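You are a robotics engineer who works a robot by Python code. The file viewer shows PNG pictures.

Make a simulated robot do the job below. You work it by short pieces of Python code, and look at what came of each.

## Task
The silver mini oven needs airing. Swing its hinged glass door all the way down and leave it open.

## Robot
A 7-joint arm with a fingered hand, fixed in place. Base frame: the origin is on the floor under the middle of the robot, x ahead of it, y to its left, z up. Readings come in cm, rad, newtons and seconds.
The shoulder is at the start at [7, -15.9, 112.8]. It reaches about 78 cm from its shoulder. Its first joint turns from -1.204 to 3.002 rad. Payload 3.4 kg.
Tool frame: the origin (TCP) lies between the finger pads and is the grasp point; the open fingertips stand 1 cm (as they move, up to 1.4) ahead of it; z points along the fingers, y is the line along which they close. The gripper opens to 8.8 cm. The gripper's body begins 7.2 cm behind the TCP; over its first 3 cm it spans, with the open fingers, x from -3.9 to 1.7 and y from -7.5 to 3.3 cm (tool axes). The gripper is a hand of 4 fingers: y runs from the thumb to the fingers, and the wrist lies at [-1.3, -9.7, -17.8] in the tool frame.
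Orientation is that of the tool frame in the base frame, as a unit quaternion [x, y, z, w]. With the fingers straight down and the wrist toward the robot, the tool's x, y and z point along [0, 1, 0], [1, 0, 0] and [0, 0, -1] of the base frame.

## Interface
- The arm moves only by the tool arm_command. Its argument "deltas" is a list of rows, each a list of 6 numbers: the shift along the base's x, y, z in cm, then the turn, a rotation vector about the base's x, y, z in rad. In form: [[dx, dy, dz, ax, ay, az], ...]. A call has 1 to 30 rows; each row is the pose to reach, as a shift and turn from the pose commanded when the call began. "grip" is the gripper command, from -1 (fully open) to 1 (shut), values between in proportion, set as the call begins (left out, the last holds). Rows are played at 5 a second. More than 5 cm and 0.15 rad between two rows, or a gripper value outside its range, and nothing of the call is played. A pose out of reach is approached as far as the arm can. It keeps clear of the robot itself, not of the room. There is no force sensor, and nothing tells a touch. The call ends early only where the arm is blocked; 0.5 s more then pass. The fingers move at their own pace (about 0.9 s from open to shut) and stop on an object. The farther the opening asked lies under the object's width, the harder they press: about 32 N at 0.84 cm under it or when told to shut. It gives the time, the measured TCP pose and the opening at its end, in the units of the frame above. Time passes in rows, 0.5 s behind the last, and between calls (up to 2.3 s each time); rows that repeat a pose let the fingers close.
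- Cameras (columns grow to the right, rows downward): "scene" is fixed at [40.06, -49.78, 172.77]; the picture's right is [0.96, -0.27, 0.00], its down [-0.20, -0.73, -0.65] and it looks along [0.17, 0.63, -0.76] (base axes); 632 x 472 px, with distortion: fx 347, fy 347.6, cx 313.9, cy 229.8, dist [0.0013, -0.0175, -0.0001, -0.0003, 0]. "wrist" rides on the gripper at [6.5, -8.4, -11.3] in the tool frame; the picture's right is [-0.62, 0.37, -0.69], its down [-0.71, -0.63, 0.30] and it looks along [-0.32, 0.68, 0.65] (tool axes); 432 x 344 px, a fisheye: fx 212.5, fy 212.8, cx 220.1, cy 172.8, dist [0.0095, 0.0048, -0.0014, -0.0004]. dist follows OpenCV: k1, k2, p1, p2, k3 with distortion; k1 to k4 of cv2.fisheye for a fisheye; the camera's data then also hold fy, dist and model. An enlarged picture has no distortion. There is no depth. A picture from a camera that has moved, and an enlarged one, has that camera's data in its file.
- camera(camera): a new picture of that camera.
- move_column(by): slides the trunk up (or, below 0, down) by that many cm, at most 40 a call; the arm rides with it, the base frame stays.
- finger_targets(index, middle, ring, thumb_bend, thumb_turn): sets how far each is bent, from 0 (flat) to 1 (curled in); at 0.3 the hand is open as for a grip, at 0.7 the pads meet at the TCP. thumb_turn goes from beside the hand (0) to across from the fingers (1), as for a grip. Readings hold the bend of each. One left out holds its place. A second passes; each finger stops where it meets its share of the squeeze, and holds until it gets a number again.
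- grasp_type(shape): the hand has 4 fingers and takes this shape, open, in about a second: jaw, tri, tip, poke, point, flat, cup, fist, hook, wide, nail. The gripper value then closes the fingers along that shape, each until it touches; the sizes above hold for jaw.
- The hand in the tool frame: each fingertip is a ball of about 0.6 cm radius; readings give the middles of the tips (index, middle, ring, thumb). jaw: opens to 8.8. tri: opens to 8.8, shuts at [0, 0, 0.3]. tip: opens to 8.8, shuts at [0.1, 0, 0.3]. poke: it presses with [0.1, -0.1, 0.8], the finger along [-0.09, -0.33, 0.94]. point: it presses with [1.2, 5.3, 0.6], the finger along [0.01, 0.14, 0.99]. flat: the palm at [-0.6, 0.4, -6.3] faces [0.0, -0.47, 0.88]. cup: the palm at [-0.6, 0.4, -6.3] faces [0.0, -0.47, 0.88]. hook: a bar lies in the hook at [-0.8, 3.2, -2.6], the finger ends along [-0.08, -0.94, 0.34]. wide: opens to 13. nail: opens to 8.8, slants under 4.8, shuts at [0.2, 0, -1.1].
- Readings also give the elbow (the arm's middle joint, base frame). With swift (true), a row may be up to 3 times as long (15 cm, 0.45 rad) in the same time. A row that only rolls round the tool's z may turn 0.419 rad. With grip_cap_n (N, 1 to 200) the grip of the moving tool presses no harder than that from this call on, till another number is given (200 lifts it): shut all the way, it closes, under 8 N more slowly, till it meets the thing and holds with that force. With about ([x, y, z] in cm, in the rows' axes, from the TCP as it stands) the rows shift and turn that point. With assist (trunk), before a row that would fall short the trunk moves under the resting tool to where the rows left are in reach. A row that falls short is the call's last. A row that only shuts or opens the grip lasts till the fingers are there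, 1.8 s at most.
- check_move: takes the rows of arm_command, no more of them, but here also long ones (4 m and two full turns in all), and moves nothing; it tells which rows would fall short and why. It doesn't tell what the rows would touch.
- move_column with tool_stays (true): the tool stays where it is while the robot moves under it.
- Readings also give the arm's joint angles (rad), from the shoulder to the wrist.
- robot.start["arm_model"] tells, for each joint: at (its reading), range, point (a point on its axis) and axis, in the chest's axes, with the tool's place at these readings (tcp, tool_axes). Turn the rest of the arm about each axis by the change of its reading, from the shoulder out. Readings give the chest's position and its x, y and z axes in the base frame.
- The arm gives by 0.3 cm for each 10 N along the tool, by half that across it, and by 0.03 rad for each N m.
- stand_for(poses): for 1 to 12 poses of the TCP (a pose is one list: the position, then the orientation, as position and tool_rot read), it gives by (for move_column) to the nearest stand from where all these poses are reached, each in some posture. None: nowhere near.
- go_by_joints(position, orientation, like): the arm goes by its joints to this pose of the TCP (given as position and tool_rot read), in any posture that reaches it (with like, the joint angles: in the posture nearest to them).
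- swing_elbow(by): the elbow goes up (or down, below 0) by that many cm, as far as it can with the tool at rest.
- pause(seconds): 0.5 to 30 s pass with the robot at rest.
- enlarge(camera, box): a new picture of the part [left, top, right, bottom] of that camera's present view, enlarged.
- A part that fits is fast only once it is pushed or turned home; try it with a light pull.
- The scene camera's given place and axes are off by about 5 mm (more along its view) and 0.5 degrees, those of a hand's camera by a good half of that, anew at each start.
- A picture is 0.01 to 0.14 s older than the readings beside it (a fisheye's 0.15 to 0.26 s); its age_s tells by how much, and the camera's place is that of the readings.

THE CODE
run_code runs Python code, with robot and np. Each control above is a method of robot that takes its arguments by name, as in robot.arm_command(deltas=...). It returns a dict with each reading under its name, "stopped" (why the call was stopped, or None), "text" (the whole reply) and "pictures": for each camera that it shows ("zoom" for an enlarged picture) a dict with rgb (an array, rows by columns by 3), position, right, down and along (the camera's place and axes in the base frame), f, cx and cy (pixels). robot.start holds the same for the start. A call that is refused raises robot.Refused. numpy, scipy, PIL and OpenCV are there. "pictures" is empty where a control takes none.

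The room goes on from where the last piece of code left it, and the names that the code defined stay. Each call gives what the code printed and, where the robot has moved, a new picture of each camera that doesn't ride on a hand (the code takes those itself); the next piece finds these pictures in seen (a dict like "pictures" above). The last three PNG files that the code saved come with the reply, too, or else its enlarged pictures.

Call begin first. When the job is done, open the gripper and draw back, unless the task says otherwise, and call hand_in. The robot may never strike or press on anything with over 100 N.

Request:
begin()

```text
The code runs in /workdir/runs/start0.
time: 0.0
position: [26.26, 21.52, 129.8]
tool_rot: [0.707, 0.707, 0.001, -0.001]
finger_gap: 8.74
shape: jaw
bend: [0.3, 0.3, 0.3, 0.3, 0.97]
fingertips: [[0.51, 4.88, 0.22], [-0.95, 4.92, 0.29], [-2.24, 4.98, -0.03], [-0.02, -4.96, 0.14]]
joint angles: [2.69, -0.218, 1.808, 1.15, 1.955, 1.859, -1.66]
elbow: [18.12, -6.99, 137.09]
trunk travel left (down, up): [-75.0, 9.0]
chest position: [-0.12, -0.0, 112.8]
chest axes: [[1.0, 0.0, 0.0], [0.0, 1.0, 0.0], [0.0, 0.0, 1.0]]
at 0 s; pictures: scene
```

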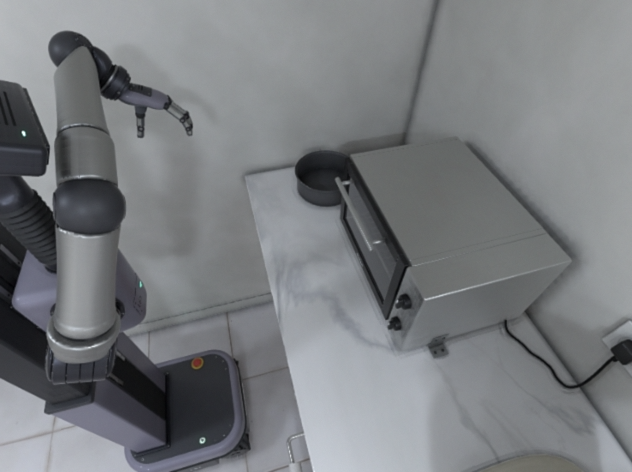

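```python
from PIL import Image
print(robot.start.keys())
print(robot.start['arm_model'])
print({k:v for k,v in robot.start['pictures']['scene'].items() if k!='rgb'})
z=robot.enlarge(camera='scene', box=[280,130,480,380])
Image.fromarray(z['pictures']['zoom']['rgb']).save('z.png')
print({k:v for k,v in z['pictures']['zoom'].items() if k!='rgb'})
w=robot.camera(camera='wrist')
Image.fromarray(w['pictures']['wrist']['rgb']).save('w.png')
print({k:v for k,v in w['pictures']['wrist'].items() if k!='rgb'})
print(w['text'])
```

```text
dict_keys(['stopped', 'text', 'time', 'position', 'tool_rot', 'finger_gap', 'shape', 'bend', 'fingertips', 'joint angles', 'elbow', 'trunk travel left (down, up)', 'chest position', 'chest axes', 'pictures', 'arm_model'])
{'at': [2.68903, -0.21869, 1.80729, 1.14965, 1.95494, 1.85843, -1.65963], 'range': [[-1.15192, 2.96706], [-0.40143, 2.56563], [-2.56563, 2.56563], [0.03491, 2.51327], [-2.86234, 2.86234], [-2.00713, 2.00713], [-3.00197, 3.00197]], 'point': [[7.0, -9.21, 0.03], [7.0, -15.87, 0.03], [10.58, -14.05, 7.39], [18.07, -7.09, 24.34], [18.59, 1.29, 29.34], [16.56, 20.27, 34.89], [19.87, 20.27, 30.5]], 'axis': [[0.0, -1.0, 0.0], [0.8993, 0.0, -0.4372], [0.4268, 0.217, 0.8779], [-0.8521, -0.2287, 0.4708], [-0.102, 0.9548, 0.2793], [-0.7953, 0.0904, -0.5994], [0.6019, 0.0008, -0.7986]], 'slides': [False, False, False, False, False, False, False], 'tcp': [26.25, 21.55, 17.11], 'tool_axes': [[0.0008, 1.0, 0.0016], [1.0, -0.0008, 0.0001], [0.0001, 0.0016, -1.0]]}
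{'position': array([ 40.06, -49.78, 172.77]), 'right': array([ 0.9638, -0.2666,  0.    ]), 'down': array([-0.2024, -0.7317, -0.6509]), 'along': array([ 0.1736,  0.6274, -0.7591]), 'f': 347.0, 'cx': 313.9, 'cy': 229.8, 'fy': 347.6, 'dist': array([ 0.0013, -0.0175, -0.0001, -0.0003,  0.    ]), 'model': 'radial', 'age_s': 0.043}
{'position': array([ 40.06, -49.78, 172.77]), 'right': array([ 0.9638, -0.2666,  0.    ]), 'down': array([-0.2024, -0.7317, -0.6509]), 'along': array([ 0.1736,  0.6274, -0.7591]), 'f': 655.4, 'cx': 190.5, 'cy': 188.3, 'age_s': 0.043}
{'position': array([ 17.88,  27.98, 141.24]), 'right': array([ 0.3673, -0.6207,  0.6928]), 'down': array([-0.6313, -0.7133, -0.3044]), 'along': array([ 0.6832, -0.3255, -0.6537]), 'f': 212.5, 'cx': 220.1, 'cy': 172.8, 'fy': 212.8, 'dist': array([ 0.0095,  0.0048, -0.0014, -0.0004]), 'model': 'fisheye', 'age_s': 0.197}
taken
at 0 s; pictures: z.png, w.png
```

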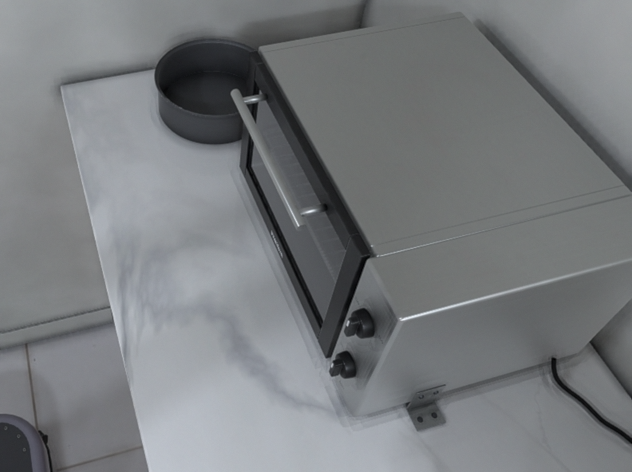

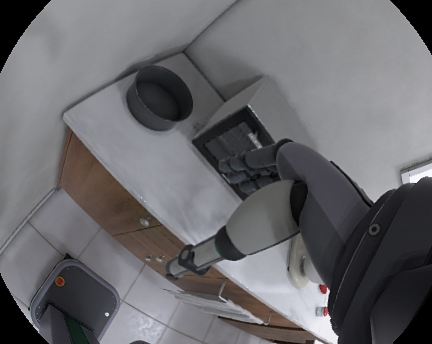

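```python
import cv2
from scipy.spatial.transform import Rotation as Rot
np.set_printoptions(precision=3, suppress=True)
def ray(p,u,v):
    fy=p.get('fy',p['f'])
    if 'model' in p and p.get('dist') is not None:
        K=np.array([[p['f'],0,p['cx']],[0,fy,p['cy']],[0,0,1.]])
        pt=np.array([[[u,v]]],float)
        if p['model']=='fisheye':
            x,y=cv2.fisheye.undistortPoints(pt,K,np.array(p['dist'],float))[0,0]
        else:
            x,y=cv2.undistortPoints(pt,K,np.array(p['dist'],float))[0,0]
    else:
        x=(u-p['cx'])/p['f']; y=(v-p['cy'])/fy
    d=x*np.array(p['right'])+y*np.array(p['down'])+np.array(p['along'])
    return np.array(p['position'],float), d/np.linalg.norm(d)
def proj(p,X):
    X=np.atleast_2d(X)-np.array(p['position'])
    c=np.stack([X@np.array(p['right']),X@np.array(p['down']),X@np.array(p['along'])],1)
    fy=p.get('fy',p['f'])
    K=np.array([[p['f'],0,p['cx']],[0,fy,p['cy']],[0,0,1.]])
    if 'model' in p and p.get('dist') is not None:
        if p['model']=='fisheye':
            r=np.hypot(c[:,0],c[:,1]); th=np.arctan2(r,c[:,2]); k=p['dist']
            td=th*(1+k[0]*th**2+k[1]*th**4+k[2]*th**6+k[3]*th**8)
            return np.stack([p['f']*td*c[:,0]/r+p['cx'], fy*td*c[:,1]/r+p['cy']],1)
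        return cv2.projectPoints(c,np.zeros(3),np.zeros(3),K,np.array(p['dist'],float))[0][:,0]
    return np.stack([p['f']*c[:,0]/c[:,2]+p['cx'], fy*c[:,1]/c[:,2]+p['cy']],1)
def tri(*rs):
    A=np.zeros((3,3));b=np.zeros(3)
    for o,d in rs:
        M=np.eye(3)-np.outer(d,d);A+=M;b+=M@o
    X=np.linalg.solve(A,b)
    return X,[round(float(np.linalg.norm((np.eye(3)-np.outer(d,d))@(X-o))),2) for o,d in rs]
def atz(r,z):
    o,d=r; return o+d*(z-o[2])/d[2]
def save(p,n,s=1):
    im=Image.fromarray(p['rgb'])
    if s!=1: im=im.resize((int(im.width*s),int(im.height*s)),Image.LANCZOS)
    im.save(n)
S0=robot.start['pictures']['scene']; Z0=z['pictures']['zoom']; W0=w['pictures']['wrist']
z1=robot.enlarge(camera='wrist', box=[160,60,320,220])['pictures']['zoom']
save(z1,'z1.png',2)
print({k:v for k,v in z1.items() if k!='rgb'}, z1['rgb'].shape)
z2=robot.enlarge(camera='scene', box=[310,140,430,280])['pictures']['zoom']
save(z2,'z2.png',1.5)
z3=robot.enlarge(camera='scene', box=[340,240,460,370])['pictures']['zoom']
save(z3,'z3.png',1.5)
```

```text
{'position': array([ 17.88,  27.98, 141.24]), 'right': array([ 0.367, -0.621,  0.693]), 'down': array([-0.631, -0.713, -0.304]), 'along': array([ 0.683, -0.326, -0.654]), 'f': 488.2, 'cx': 156.5, 'cy': 311.7, 'age_s': 0.197} (432, 432, 3)
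at 0 s; pictures: z1.png, z2.png, z3.png
```

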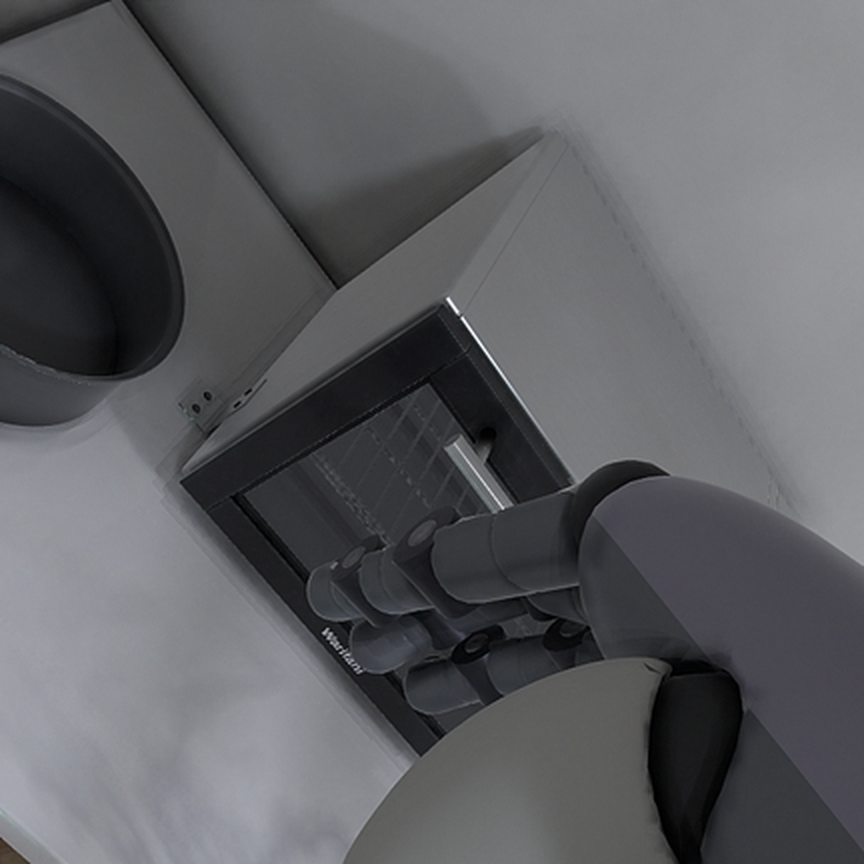

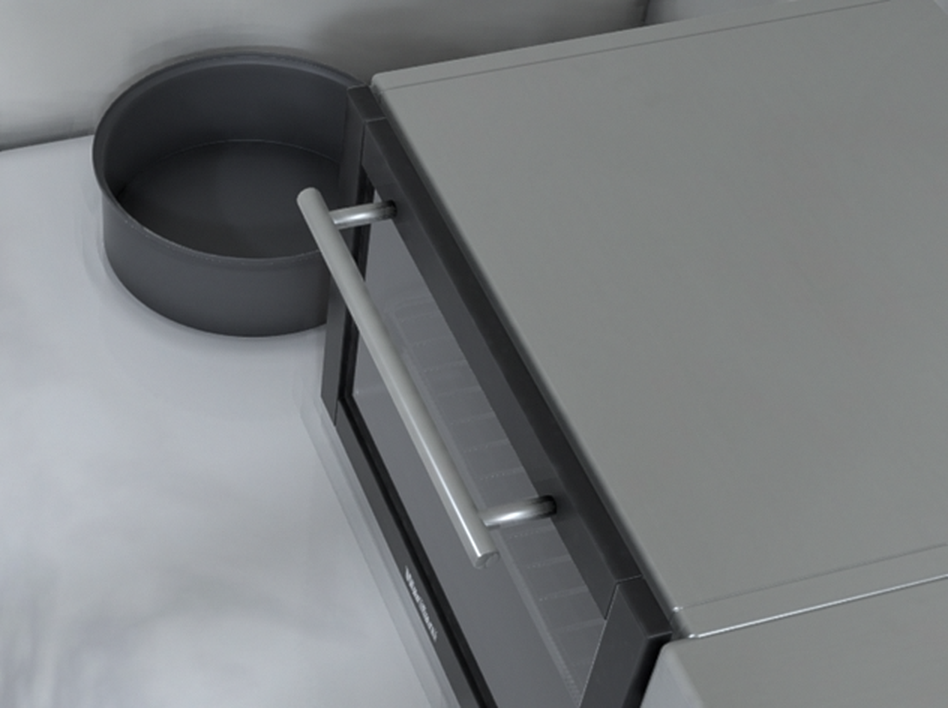

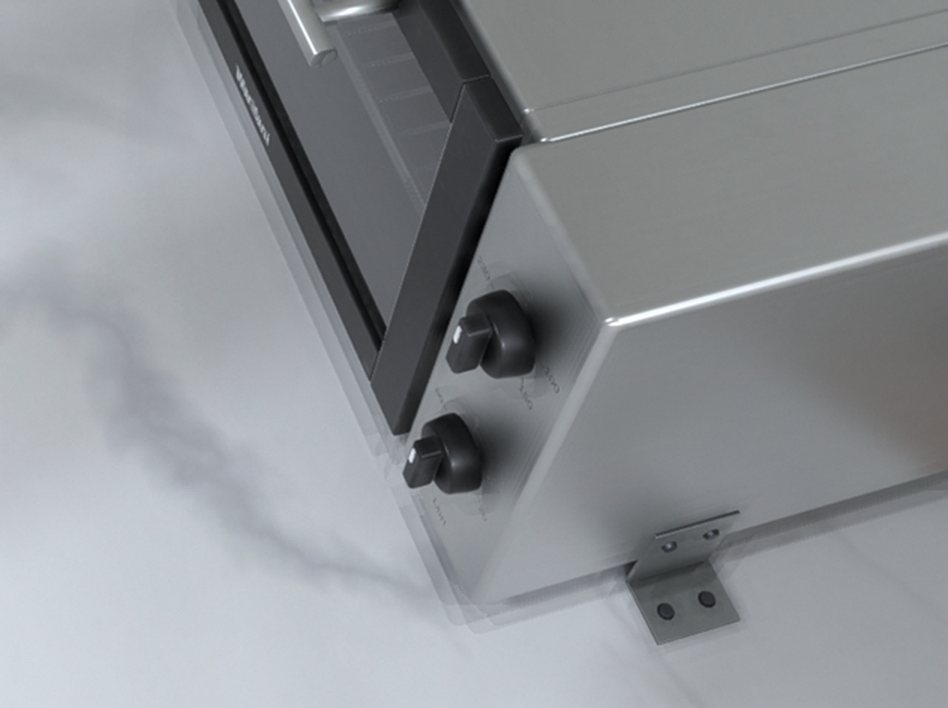

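```python
def r2(p,u,v,s): return ray(p,(u+.5)/s-.5,(v+.5)/s-.5)
print('handle far end',tri(r2(z1,452,442,2),r2(z2,308,196,1.5)))
print('post far base',tri(r2(z1,487,437,2),r2(z2,391,210,1.5)))
print('door top far front',tri(r2(z1,440,308,2),r2(z2,348,89,1.5)))
print('door bottom far front',tri(r2(z1,181,482,2),r2(z2,321,397,1.5)))
print('oven top far back',tri(r2(z1,556,130,2),ray(Z0,462,12)))
print('counter corner',tri(ray(W0,63,116),ray(S0,245,176)))
print('counter back corner',tri(ray(W0,184,52),ray(S0,405,142)))
```

```text
handle far end (array([ 63.517,  13.004, 114.624]), [0.07, 0.07])
post far base (array([ 67.206,  11.041, 114.506]), [0.07, 0.07])
door top far front (array([ 67.478,  18.628, 116.435]), [0.12, 0.12])
door bottom far front (array([67.39 , 18.529, 93.084]), [0.1, 0.1])
oven top far back (array([100.509,  19.003, 116.489]), [0.0, 0.0])
counter corner (array([41.558, 48.978, 90.608]), [0.26, 0.26])
counter back corner (array([103.903,  49.528,  92.181]), [0.88, 0.88])
at 0 s; pictures: none, as the robot has not moved
```

```python
print('handle near end',atz(r2(z2,486,558,1.5),114.6))
print('post near base',atz(r2(z2,549,506,1.5),114.5))
print('door top near front',atz(r2(z2,648,637,1.5),116.43), atz(r2(z3,498,141,1.5),116.43))
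print('door top near back',atz(r2(z3,521,136,1.5),116.43))
print('door top far back',atz(r2(z2,369,86,1.5),116.43))
print('door bottom near front',atz(r2(z3,393,433,1.5),93.08))
print('bracket',atz(r2(z3,657,644,1.5),91))
print('counter edge',atz(ray(S0,312,470),90.8),atz(ray(S0,245,176),90.8))
print('pan',atz(r2(z2,250,336,1.5),90.8),atz(r2(z2,105,250,1.5),90.8))
print(proj(z2,[[63.5,13,114.6],[63.5,13,115.2],[64.1,13,114.6]])*1.5)
```

```text
handle near end [ 63.707 -10.419 114.6  ]
post near base [ 67.369  -8.471 114.5  ]
door top near front [ 67.586 -16.921 116.43 ] [ 67.622 -16.953 116.43 ]
door top near back [ 68.517 -16.973 116.43 ]
door top far back [ 68.504  18.421 116.43 ]
door bottom near front [ 67.53  -16.823  93.08 ]
bracket [ 75.359 -28.144  91.   ]
counter edge [ 41.961 -41.562  90.8  ] [41.753 49.019 90.8  ]
pan [65.314 26.749 90.8  ] [58.143 37.246 90.8  ]
[[306.938 197.269]
 [307.552 188.047]
 [318.39  195.141]]
at 0 s; pictures: none, as the robot has not moved
```

```python
def Rt(tilt):
    t=np.radians(tilt)
    zz=np.array([np.sin(t),0,-np.cos(t)]); yy=np.array([np.cos(t),0,np.sin(t)]); xx=np.cross(yy,zz)
    return Rot.from_matrix(np.stack([xx,yy,zz],1))
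cmd={'p':np.array(robot.start['position'],float),'R':Rot.from_quat(robot.start['tool_rot'])}
def rows_for(poses):
    return [list(np.array(p)-cmd['p'])+list((R*cmd['R'].inv()).as_rotvec()) for p,R in poses]
H=np.array([68.0,93.7]); h0=np.array([63.6,114.6])-H
def arc(th,y=1.3,h=None):
    h=h0 if h is None else h
    t=np.radians(th)
    return np.array([H[0]+h[0]*np.cos(t)-h[1]*np.sin(t), y, H[1]+h[0]*np.sin(t)+h[1]*np.cos(t)])
for y in (1.3,5):
    poses=[((50,y,128),Rt(25)),((59,y,122),Rt(25)),(arc(0,y),Rt(25))]+[(arc(t,y),Rt(25+t*0.55)) for t in range(10,71,10)]
    r=robot.check_move(deltas=rows_for(poses)); print(r['text'])
print(r.keys())
```

```text
every row is in reach
fingertips at the last pose, as now bent (base frame): [[49.2, 1.8, 101.0], [49.3, 0.4, 101.1], [49.1, -1.0, 101.2], [44.7, 1.3, 92.2]]
every row is in reach
fingertips at the last pose, as now bent (base frame): [[49.2, 5.5, 101.0], [49.3, 4.1, 101.1], [49.1, 2.7, 101.2], [44.7, 5.0, 92.2]]
dict_keys(['stopped', 'text', 'every row is in reach', 'fingertips at the last pose, as now bent (base frame)', 'pictures'])
at 0 s; pictures: scene
```

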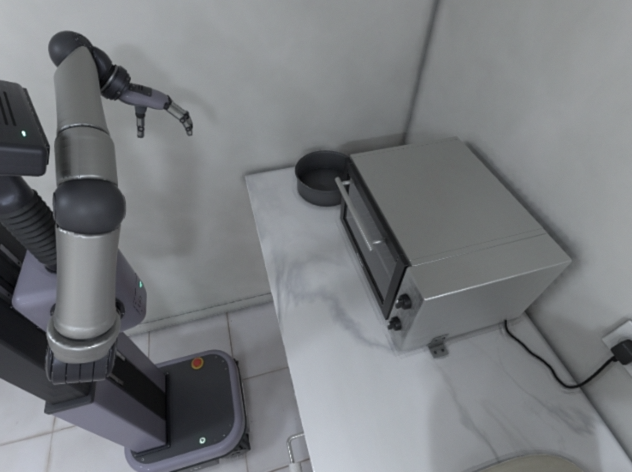

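```python
def show(r):
    print({k:r[k] for k in ('time','stopped','position','tool_rot','finger_gap','bend','joint angles','elbow','chest position') if k in r})
def play(poses,**kw):
    r=robot.arm_command(deltas=rows_for(poses),**kw)
    if r['stopped'] is None:
        cmd['p']=np.array(poses[-1][0],float); cmd['R']=poses[-1][1]
    else:
        print('STOPPED',r['text'])
        cmd['p']=np.array(r['position'],float); cmd['R']=Rot.from_quat(r['tool_rot'])
    return r
def line(p,R=None,step=3,astep=0.1,p0=None,R0=None):
    p0=cmd['p'] if p0 is None else np.array(p0,float); R0=cmd['R'] if R0 is None else R0
    R=R0 if R is None else R
    p=np.array(p,float); rv=(R*R0.inv()).as_rotvec()
    n=max(1,int(np.ceil(max(np.linalg.norm(p-p0)/step,np.linalg.norm(rv)/astep))))
    return [(p0+(p-p0)*i/n, Rot.from_rotvec(rv*i/n)*R0) for i in range(1,n+1)]
r=play(line((48,3,124),Rt(25),step=2.5)); show(r); print(r['text'])
W1=robot.camera(camera='wrist')['pictures']['wrist']; save(W1,'w1.png',2)
```

```text
{'time': 3.9, 'stopped': None, 'position': [48.04, 3.09, 124.1], 'tool_rot': [0.69, 0.691, 0.151, 0.153], 'finger_gap': 8.74, 'bend': [0.3, 0.3, 0.3, 0.3, 0.97], 'joint angles': [2.445, 0.48, 1.449, 1.88, 1.33, 1.422, -1.716], 'elbow': [24.07, -26.77, 132.64], 'chest position': [0.12, -0.0, 112.71]}
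time: 3.9
position: [48.04, 3.09, 124.1]
tool_rot: [0.69, 0.691, 0.151, 0.153]
finger_gap: 8.74
shape: jaw
bend: [0.3, 0.3, 0.3, 0.3, 0.97]
fingertips: [[0.51, 4.88, 0.22], [-0.95, 4.92, 0.29], [-2.24, 4.98, -0.03], [-0.02, -4.96, 0.14]]
joint angles: [2.445, 0.48, 1.449, 1.88, 1.33, 1.422, -1.716]
elbow: [24.07, -26.77, 132.64]
joints allow a turn about the tool's z of: [1.92, -0.873]
trunk travel left (down, up): [-75.0, 9.0]
chest position: [0.12, -0.0, 112.71]
chest axes: [[1.0, 0.0, -0.0005], [0.0, 1.0, 0.0008], [0.0005, -0.0008, 1.0]]
at 4 s; pictures: scene, w1.png
```

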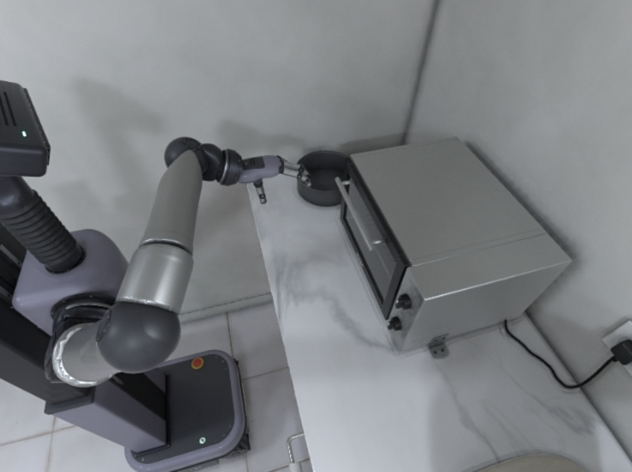

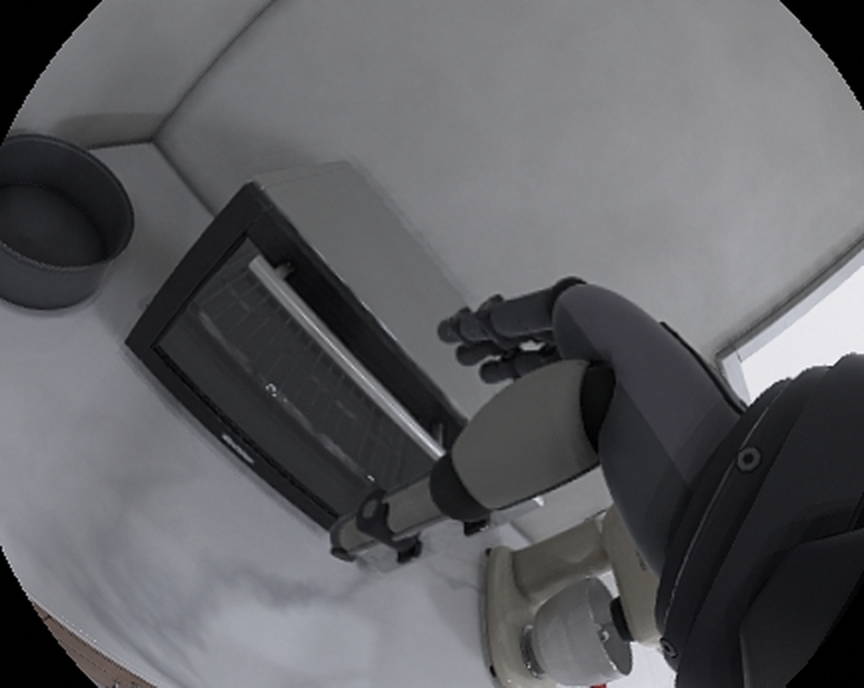

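```python
r=play([(cmd['p'],cmd['R'])]*3,grip=0.0); print(r['text'])
def overlay(p,pts,name,s=2,lines=()):
    im=np.array(Image.fromarray(p['rgb']).resize((int(p['rgb'].shape[1]*s),int(p['rgb'].shape[0]*s)),Image.LANCZOS))
    for u,v in proj(p,np.array(pts,float)):
        cv2.circle(im,(int(round((u+.5)*s-.5)),int(round((v+.5)*s-.5))),3,(255,0,0),1)
    Image.fromarray(im).save(name)
def tips(r):
    return np.array(r['position'])+Rot.from_quat(r['tool_rot']).apply(np.array(r['fingertips']))
model=[[63.52,13,114.6],[63.7,-10.4,114.6],[67.2,11.04,114.5],[67.37,-8.47,114.5],[67.48,18.6,116.43],[67.39,18.53,93.08],[67.6,-16.9,116.43],[67.53,-16.8,93.08]]
za=robot.enlarge(camera='wrist',box=[50,80,270,300])['pictures']['zoom']
overlay(za,model+list(tips(r)),'za.png',2)
zb=robot.enlarge(camera='scene',box=[220,130,340,220])['pictures']['zoom']
overlay(zb,model+list(tips(r)),'zb.png',1.5)
```

```text
time: 5.5
position: [48.03, 3.1, 124.12]
tool_rot: [0.69, 0.691, 0.151, 0.153]
finger_gap: 4.26
shape: jaw
bend: [0.5, 0.5, 0.5, 0.52, 1.0]
fingertips: [[0.51, 2.76, 0.33], [-0.91, 2.77, 0.36], [-2.29, 2.94, 0.05], [-0.08, -2.81, 0.18]]
joint angles: [2.445, 0.48, 1.449, 1.88, 1.33, 1.422, -1.716]
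elbow: [24.07, -26.77, 132.64]
joints allow a turn about the tool's z of: [1.92, -0.873]
trunk travel left (down, up): [-75.0, 9.0]
chest position: [0.12, -0.0, 112.71]
chest axes: [[1.0, 0.0, -0.0004], [0.0, 1.0, 0.0008], [0.0004, -0.0008, 1.0]]
at 5 s; pictures: scene, za.png, zb.png
```

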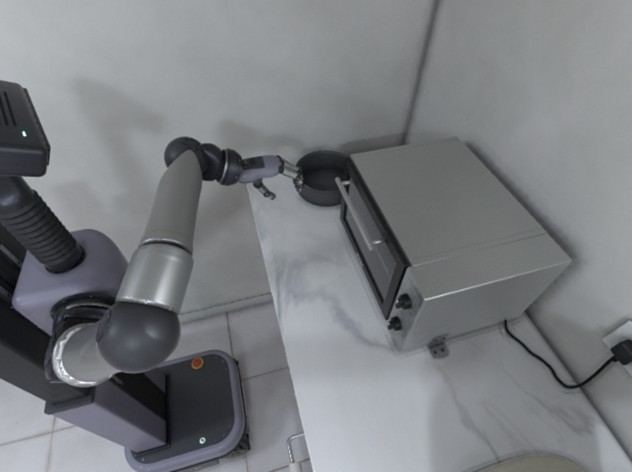

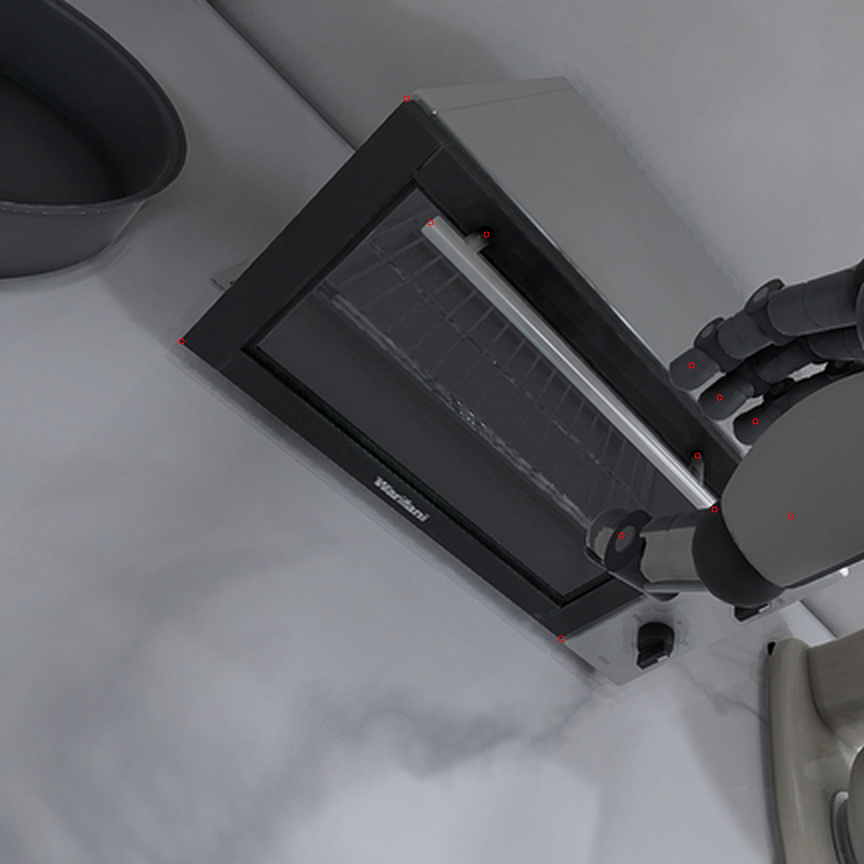

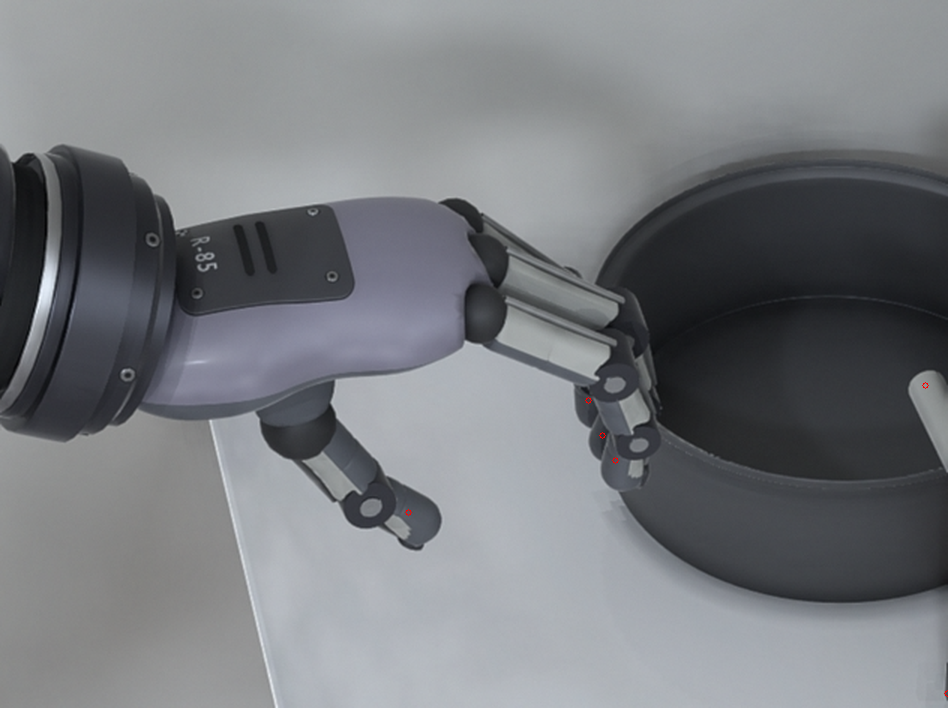

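```python
Y=2.0
hc=np.array([63.6,Y,114.55])
zt=Rt(30).apply([0,0,1])
r=play(line(hc-zt*4.5,Rt(30),step=1.5)+[(hc-zt*4.5,Rt(30))],grip=0.2); show(r); print(tips(r))
za=robot.enlarge(camera='wrist',box=[110,90,310,290])['pictures']['zoom']
overlay(za,model+list(tips(r)),'za.png',2)
zb=robot.enlarge(camera='scene',box=[290,150,420,270])['pictures']['zoom']
overlay(zb,model+list(tips(r)),'zb.png',1.5)
```

```text
{'time': 8.1, 'stopped': None, 'position': [61.45, 2.14, 118.42], 'tool_rot': [0.682, 0.684, 0.182, 0.183], 'finger_gap': 3.67, 'bend': [0.54, 0.54, 0.54, 0.52, 1.0], 'joint angles': [2.215, 0.401, 1.278, 1.607, 1.018, 1.138, -1.742], 'elbow': [29.05, -24.04, 128.38], 'chest position': [0.14, -0.1, 112.81]}
[[ 63.724   2.617 119.417]
 [ 63.681   1.247 119.301]
 [ 63.537  -0.123 119.6  ]
 [ 59.431   2.122 117.016]]
at 8 s; pictures: scene, za.png, zb.png
```

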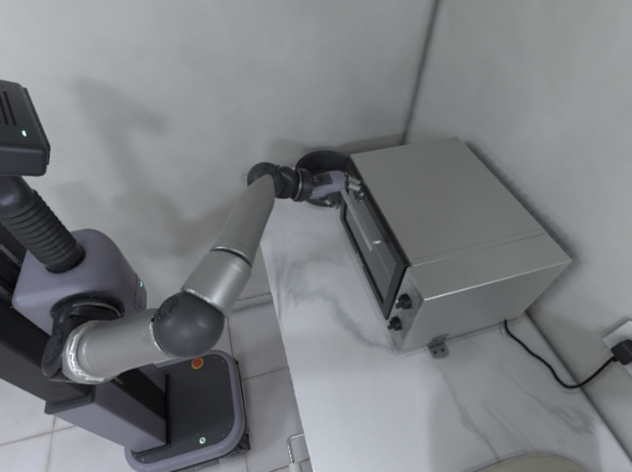

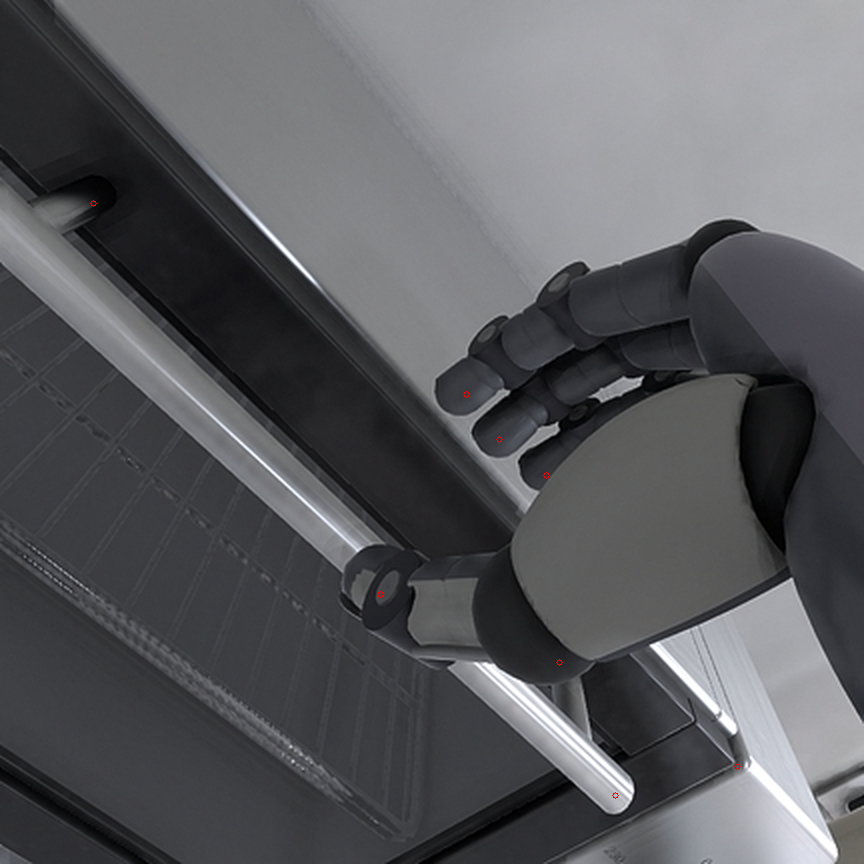

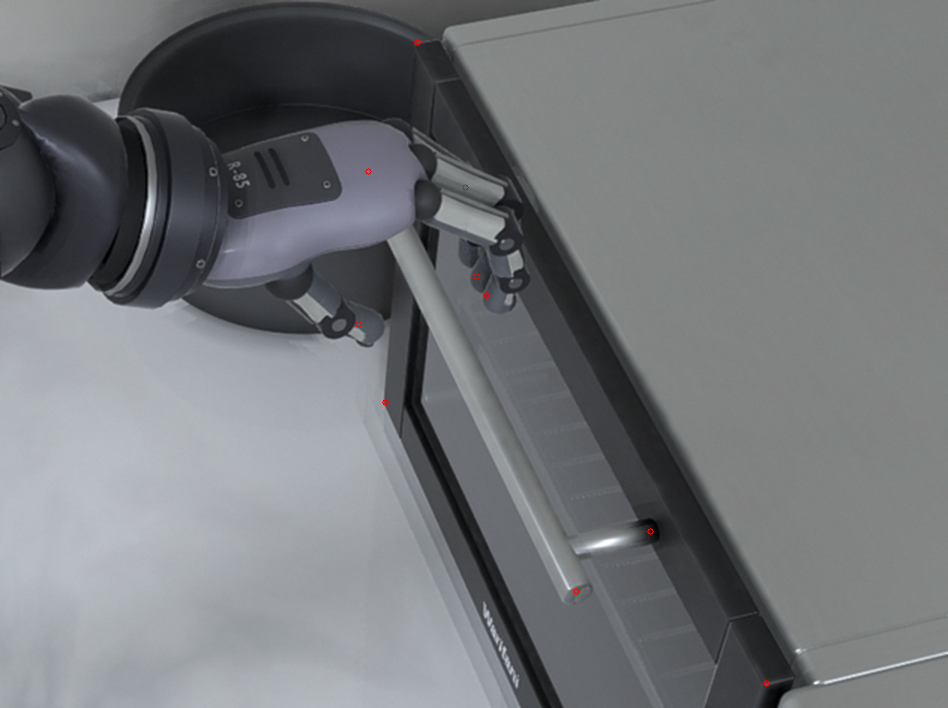

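```python
hc=np.array([63.35,Y,114.6])
r=play(line(hc+zt*0.3,Rt(30),step=0.8)+[(hc+zt*0.3,Rt(30))]); show(r); print(tips(r))
za=robot.enlarge(camera='wrist',box=[150,110,310,270])['pictures']['zoom']
overlay(za,model+list(tips(r))+[hc],'za.png',2)
zb=robot.enlarge(camera='scene',box=[310,165,400,250])['pictures']['zoom']
overlay(zb,model+list(tips(r)),'zb.png',1.5)
```

```text
{'time': 9.7, 'stopped': None, 'position': [63.51, 1.89, 114.38], 'tool_rot': [0.683, 0.684, 0.181, 0.183], 'finger_gap': 3.67, 'bend': [0.54, 0.54, 0.54, 0.52, 1.0], 'joint angles': [2.143, 0.382, 1.223, 1.583, 0.929, 1.079, -1.674], 'elbow': [30.26, -23.76, 126.61], 'chest position': [0.16, -0.09, 112.81]}
[[ 65.787   2.365 115.373]
 [ 65.741   0.994 115.258]
 [ 65.595  -0.375 115.558]
 [ 61.489   1.874 112.979]]
at 10 s; pictures: scene, za.png, zb.png
```

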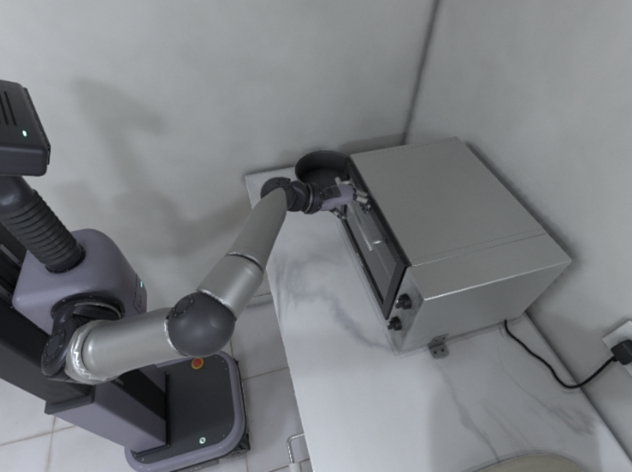

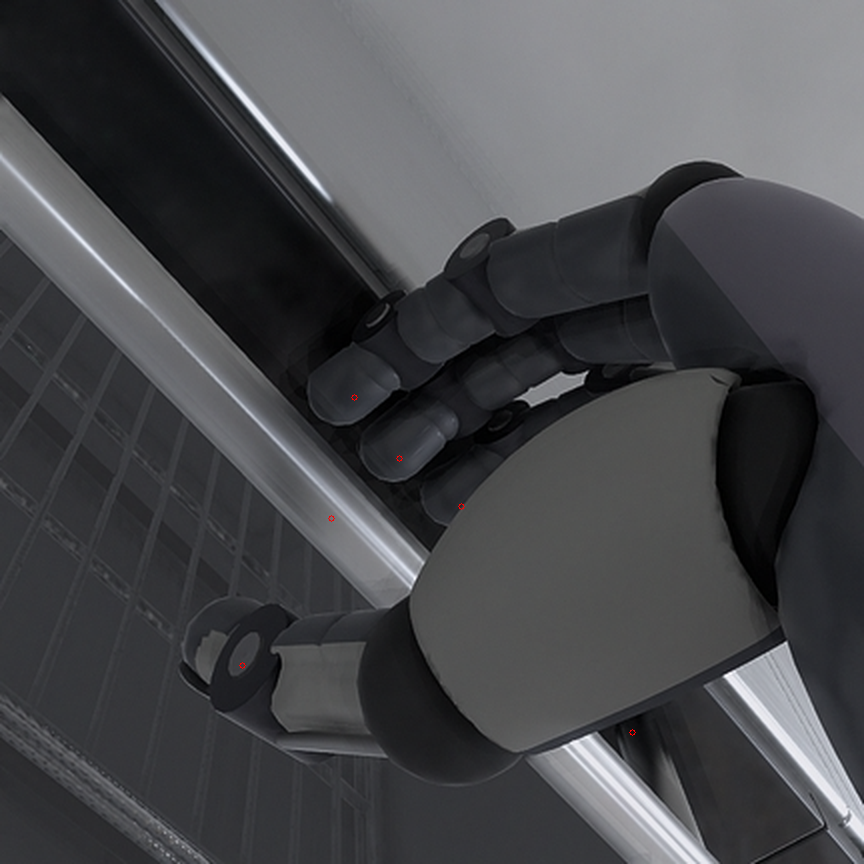

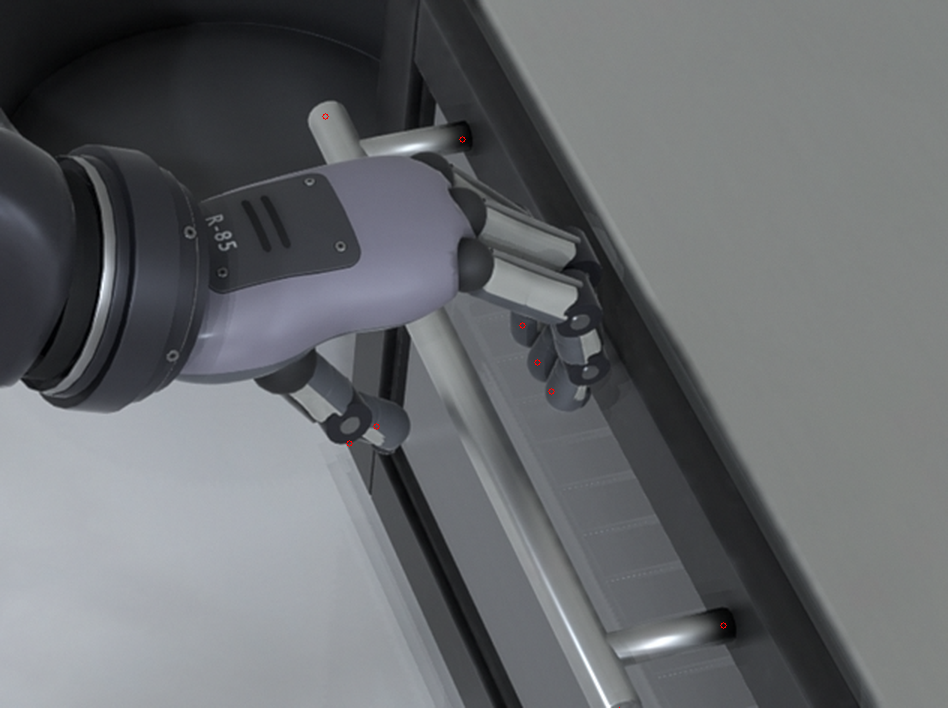

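```python
r=play([(hc+zt*0.45,Rt(30))]*2)
r=play([(cmd['p'],cmd['R'])]*5,grip=1.0,grip_cap_n=15); show(r); print(r['fingertips']); print(tips(r))
za=robot.enlarge(camera='wrist',box=[150,110,310,270])['pictures']['zoom']
overlay(za,model+list(tips(r))+[hc],'za.png',2)
zb=robot.enlarge(camera='scene',box=[310,165,400,250])['pictures']['zoom']
overlay(zb,model+list(tips(r)),'zb.png',1.5)
```

```text
{'time': 13.2, 'stopped': None, 'position': [63.84, 2.11, 114.08], 'tool_rot': [0.682, 0.685, 0.181, 0.183], 'finger_gap': 0.09, 'bend': [0.71, 0.72, 0.71, 0.68, 1.0], 'joint angles': [2.138, 0.38, 1.22, 1.581, 0.922, 1.075, -1.67], 'elbow': [30.29, -23.94, 126.28], 'chest position': [0.32, -0.07, 112.88]}
[[0.23, 0.25, 0.31], [-0.91, 0.15, 0.17], [-2.33, 0.49, 0.05], [-0.12, -0.62, 0.1]]
[[ 64.21    2.341 113.934]
 [ 64.058   1.2   114.011]
 [ 64.298  -0.218 114.289]
 [ 63.352   1.987 113.685]]
at 13 s; pictures: scene, za.png, zb.png
```

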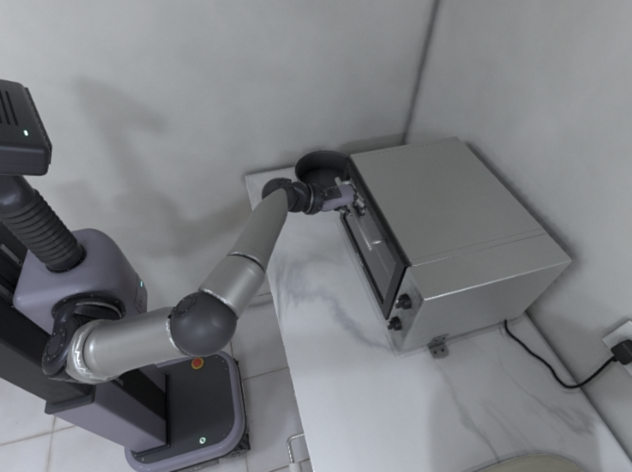

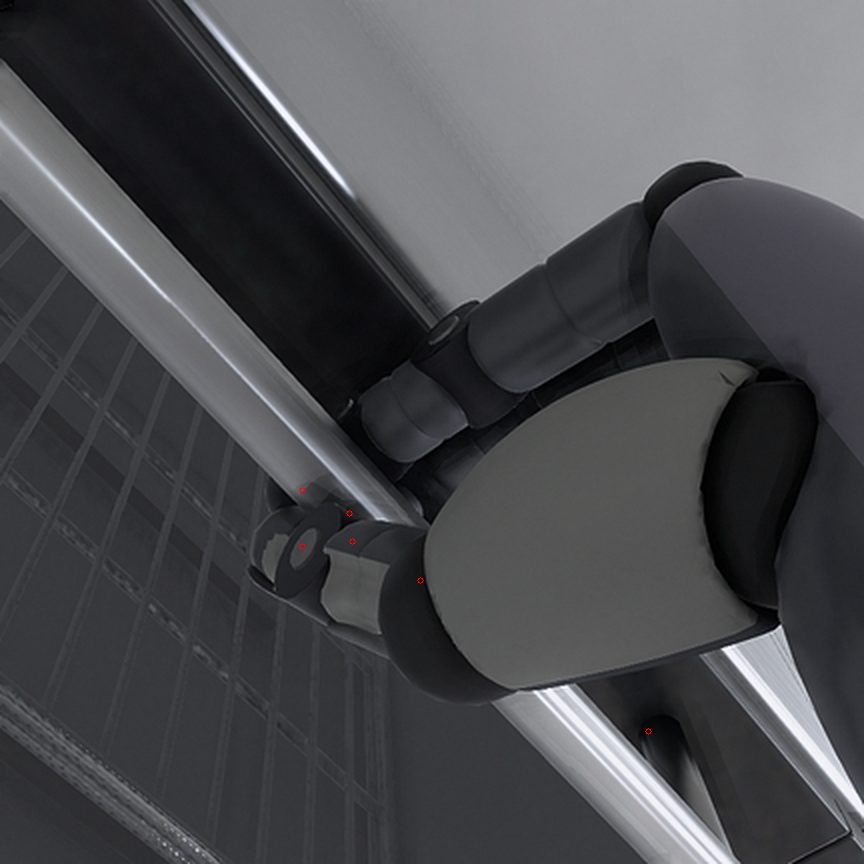

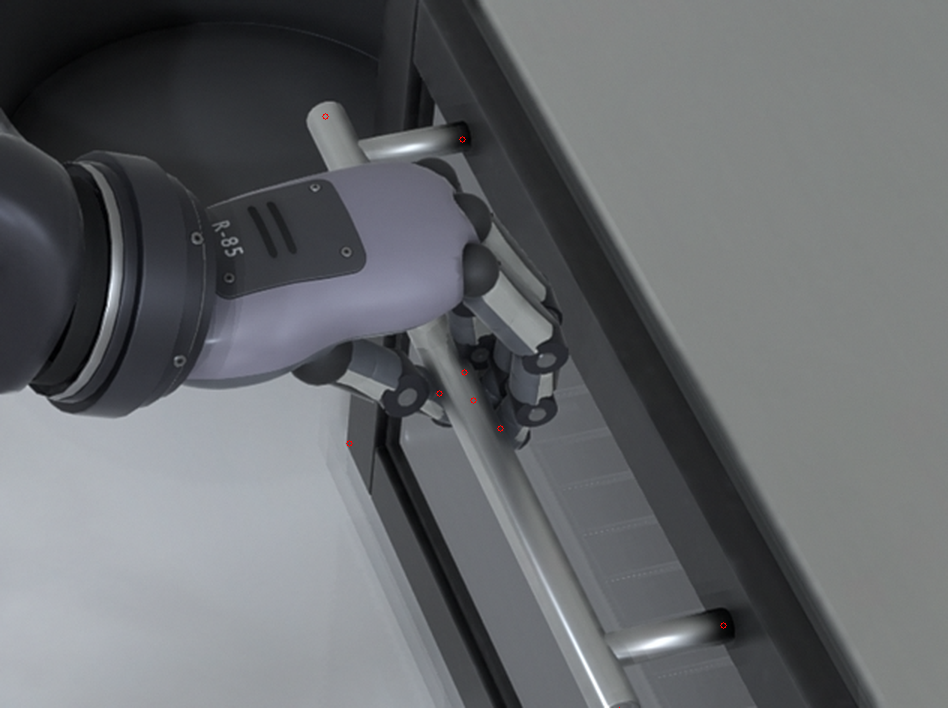

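```python
H=np.array([67.9,93.8]); h0=np.array([63.3,114.85])-H
def gp(th,tilt=None,d=0.8):
    R=Rt(30+0.4*th if tilt is None else tilt)
    return (arc(th,Y,h0)+R.apply([0,0,d]),R)
def doorpts(th):
    return [arc(th,m[1],np.array([m[0],m[2]])-H) for m in model]
print(gp(0)[0],cmd['p'])
r=play([gp(t) for t in np.arange(1,15.1,1.0)]+[gp(15)]); show(r); print(r['fingertips']); print(cmd['p'])
za=robot.enlarge(camera='wrist',box=[110,90,310,290])['pictures']['zoom']
overlay(za,doorpts(15)+list(tips(r)),'za.png',2)
zb=robot.enlarge(camera='scene',box=[260,140,460,340])['pictures']['zoom']
overlay(zb,doorpts(15)+list(tips(r)),'zb.png',2)
```

```text
[ 63.7     2.    114.157] [ 63.575   2.    114.21 ]
{'time': 17.4, 'stopped': None, 'position': [58.62, 2.14, 112.33], 'tool_rot': [0.672, 0.673, 0.22, 0.218], 'finger_gap': 0.0, 'bend': [0.7, 0.72, 0.71, 0.68, 1.0], 'joint angles': [2.157, 0.463, 1.196, 1.899, 0.707, 1.229, -1.421], 'elbow': [29.27, -26.22, 126.34], 'chest position': [0.01, 0.01, 112.78]}
[[0.23, 0.25, 0.31], [-0.81, 0.13, 0.1], [-2.32, 0.37, -0.07], [-0.04, -0.69, 0.18]]
[ 58.479   2.    112.295]
at 17 s; pictures: scene, za.png, zb.png
```

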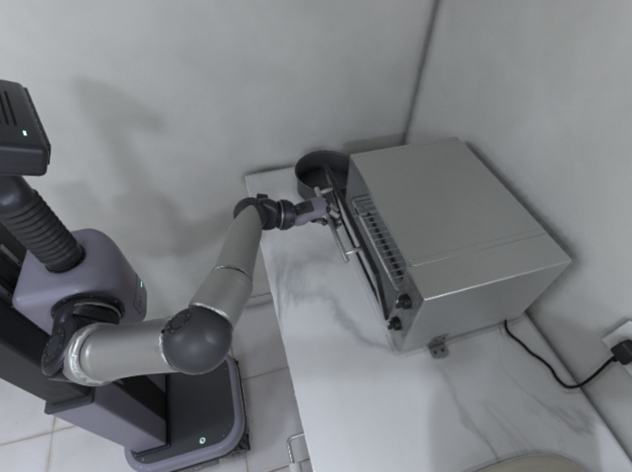

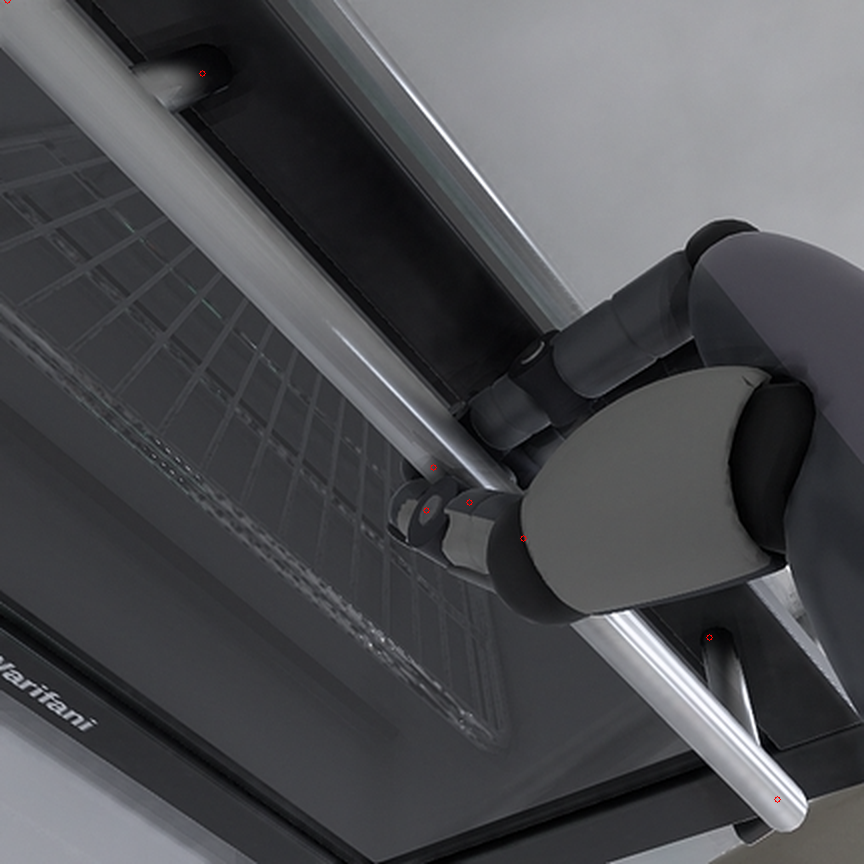

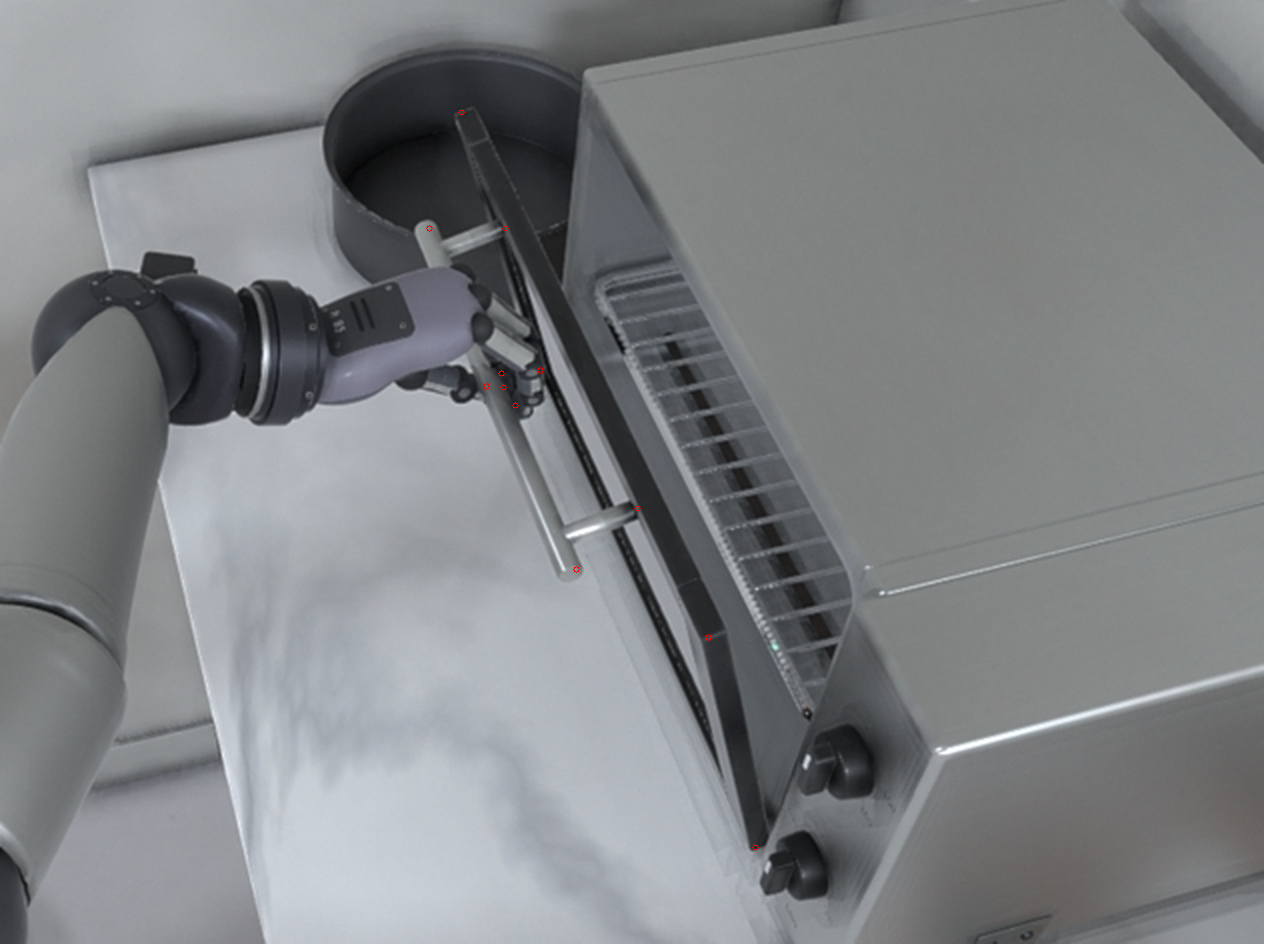

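```python
r=play([gp(t) for t in np.arange(16,40.1,1.5)]+[gp(40)]); show(r); print(r['fingertips']); print(cmd['p'])
za=robot.enlarge(camera='wrist',box=[110,90,310,290])['pictures']['zoom']
overlay(za,doorpts(40)+list(tips(r)),'za.png',2)
zb=robot.enlarge(camera='scene',box=[230,160,430,360])['pictures']['zoom']
overlay(zb,doorpts(40)+list(tips(r)),'zb.png',2)
```

```text
{'time': 21.5, 'stopped': None, 'position': [51.41, 1.96, 106.32], 'tool_rot': [0.653, 0.65, 0.276, 0.275], 'finger_gap': 0.0, 'bend': [0.68, 0.73, 0.72, 0.68, 1.0], 'joint angles': [2.086, 0.442, 1.077, 2.248, 0.372, 1.573, -1.093], 'elbow': [30.69, -25.44, 124.5], 'chest position': [0.24, -0.08, 112.67]}
[[0.71, 0.25, 0.44], [-0.85, 0.06, -0.03], [-2.35, 0.18, -0.17], [0.06, -0.68, 0.22]]
[ 51.421   2.    106.413]
at 21 s; pictures: scene, za.png, zb.png
```

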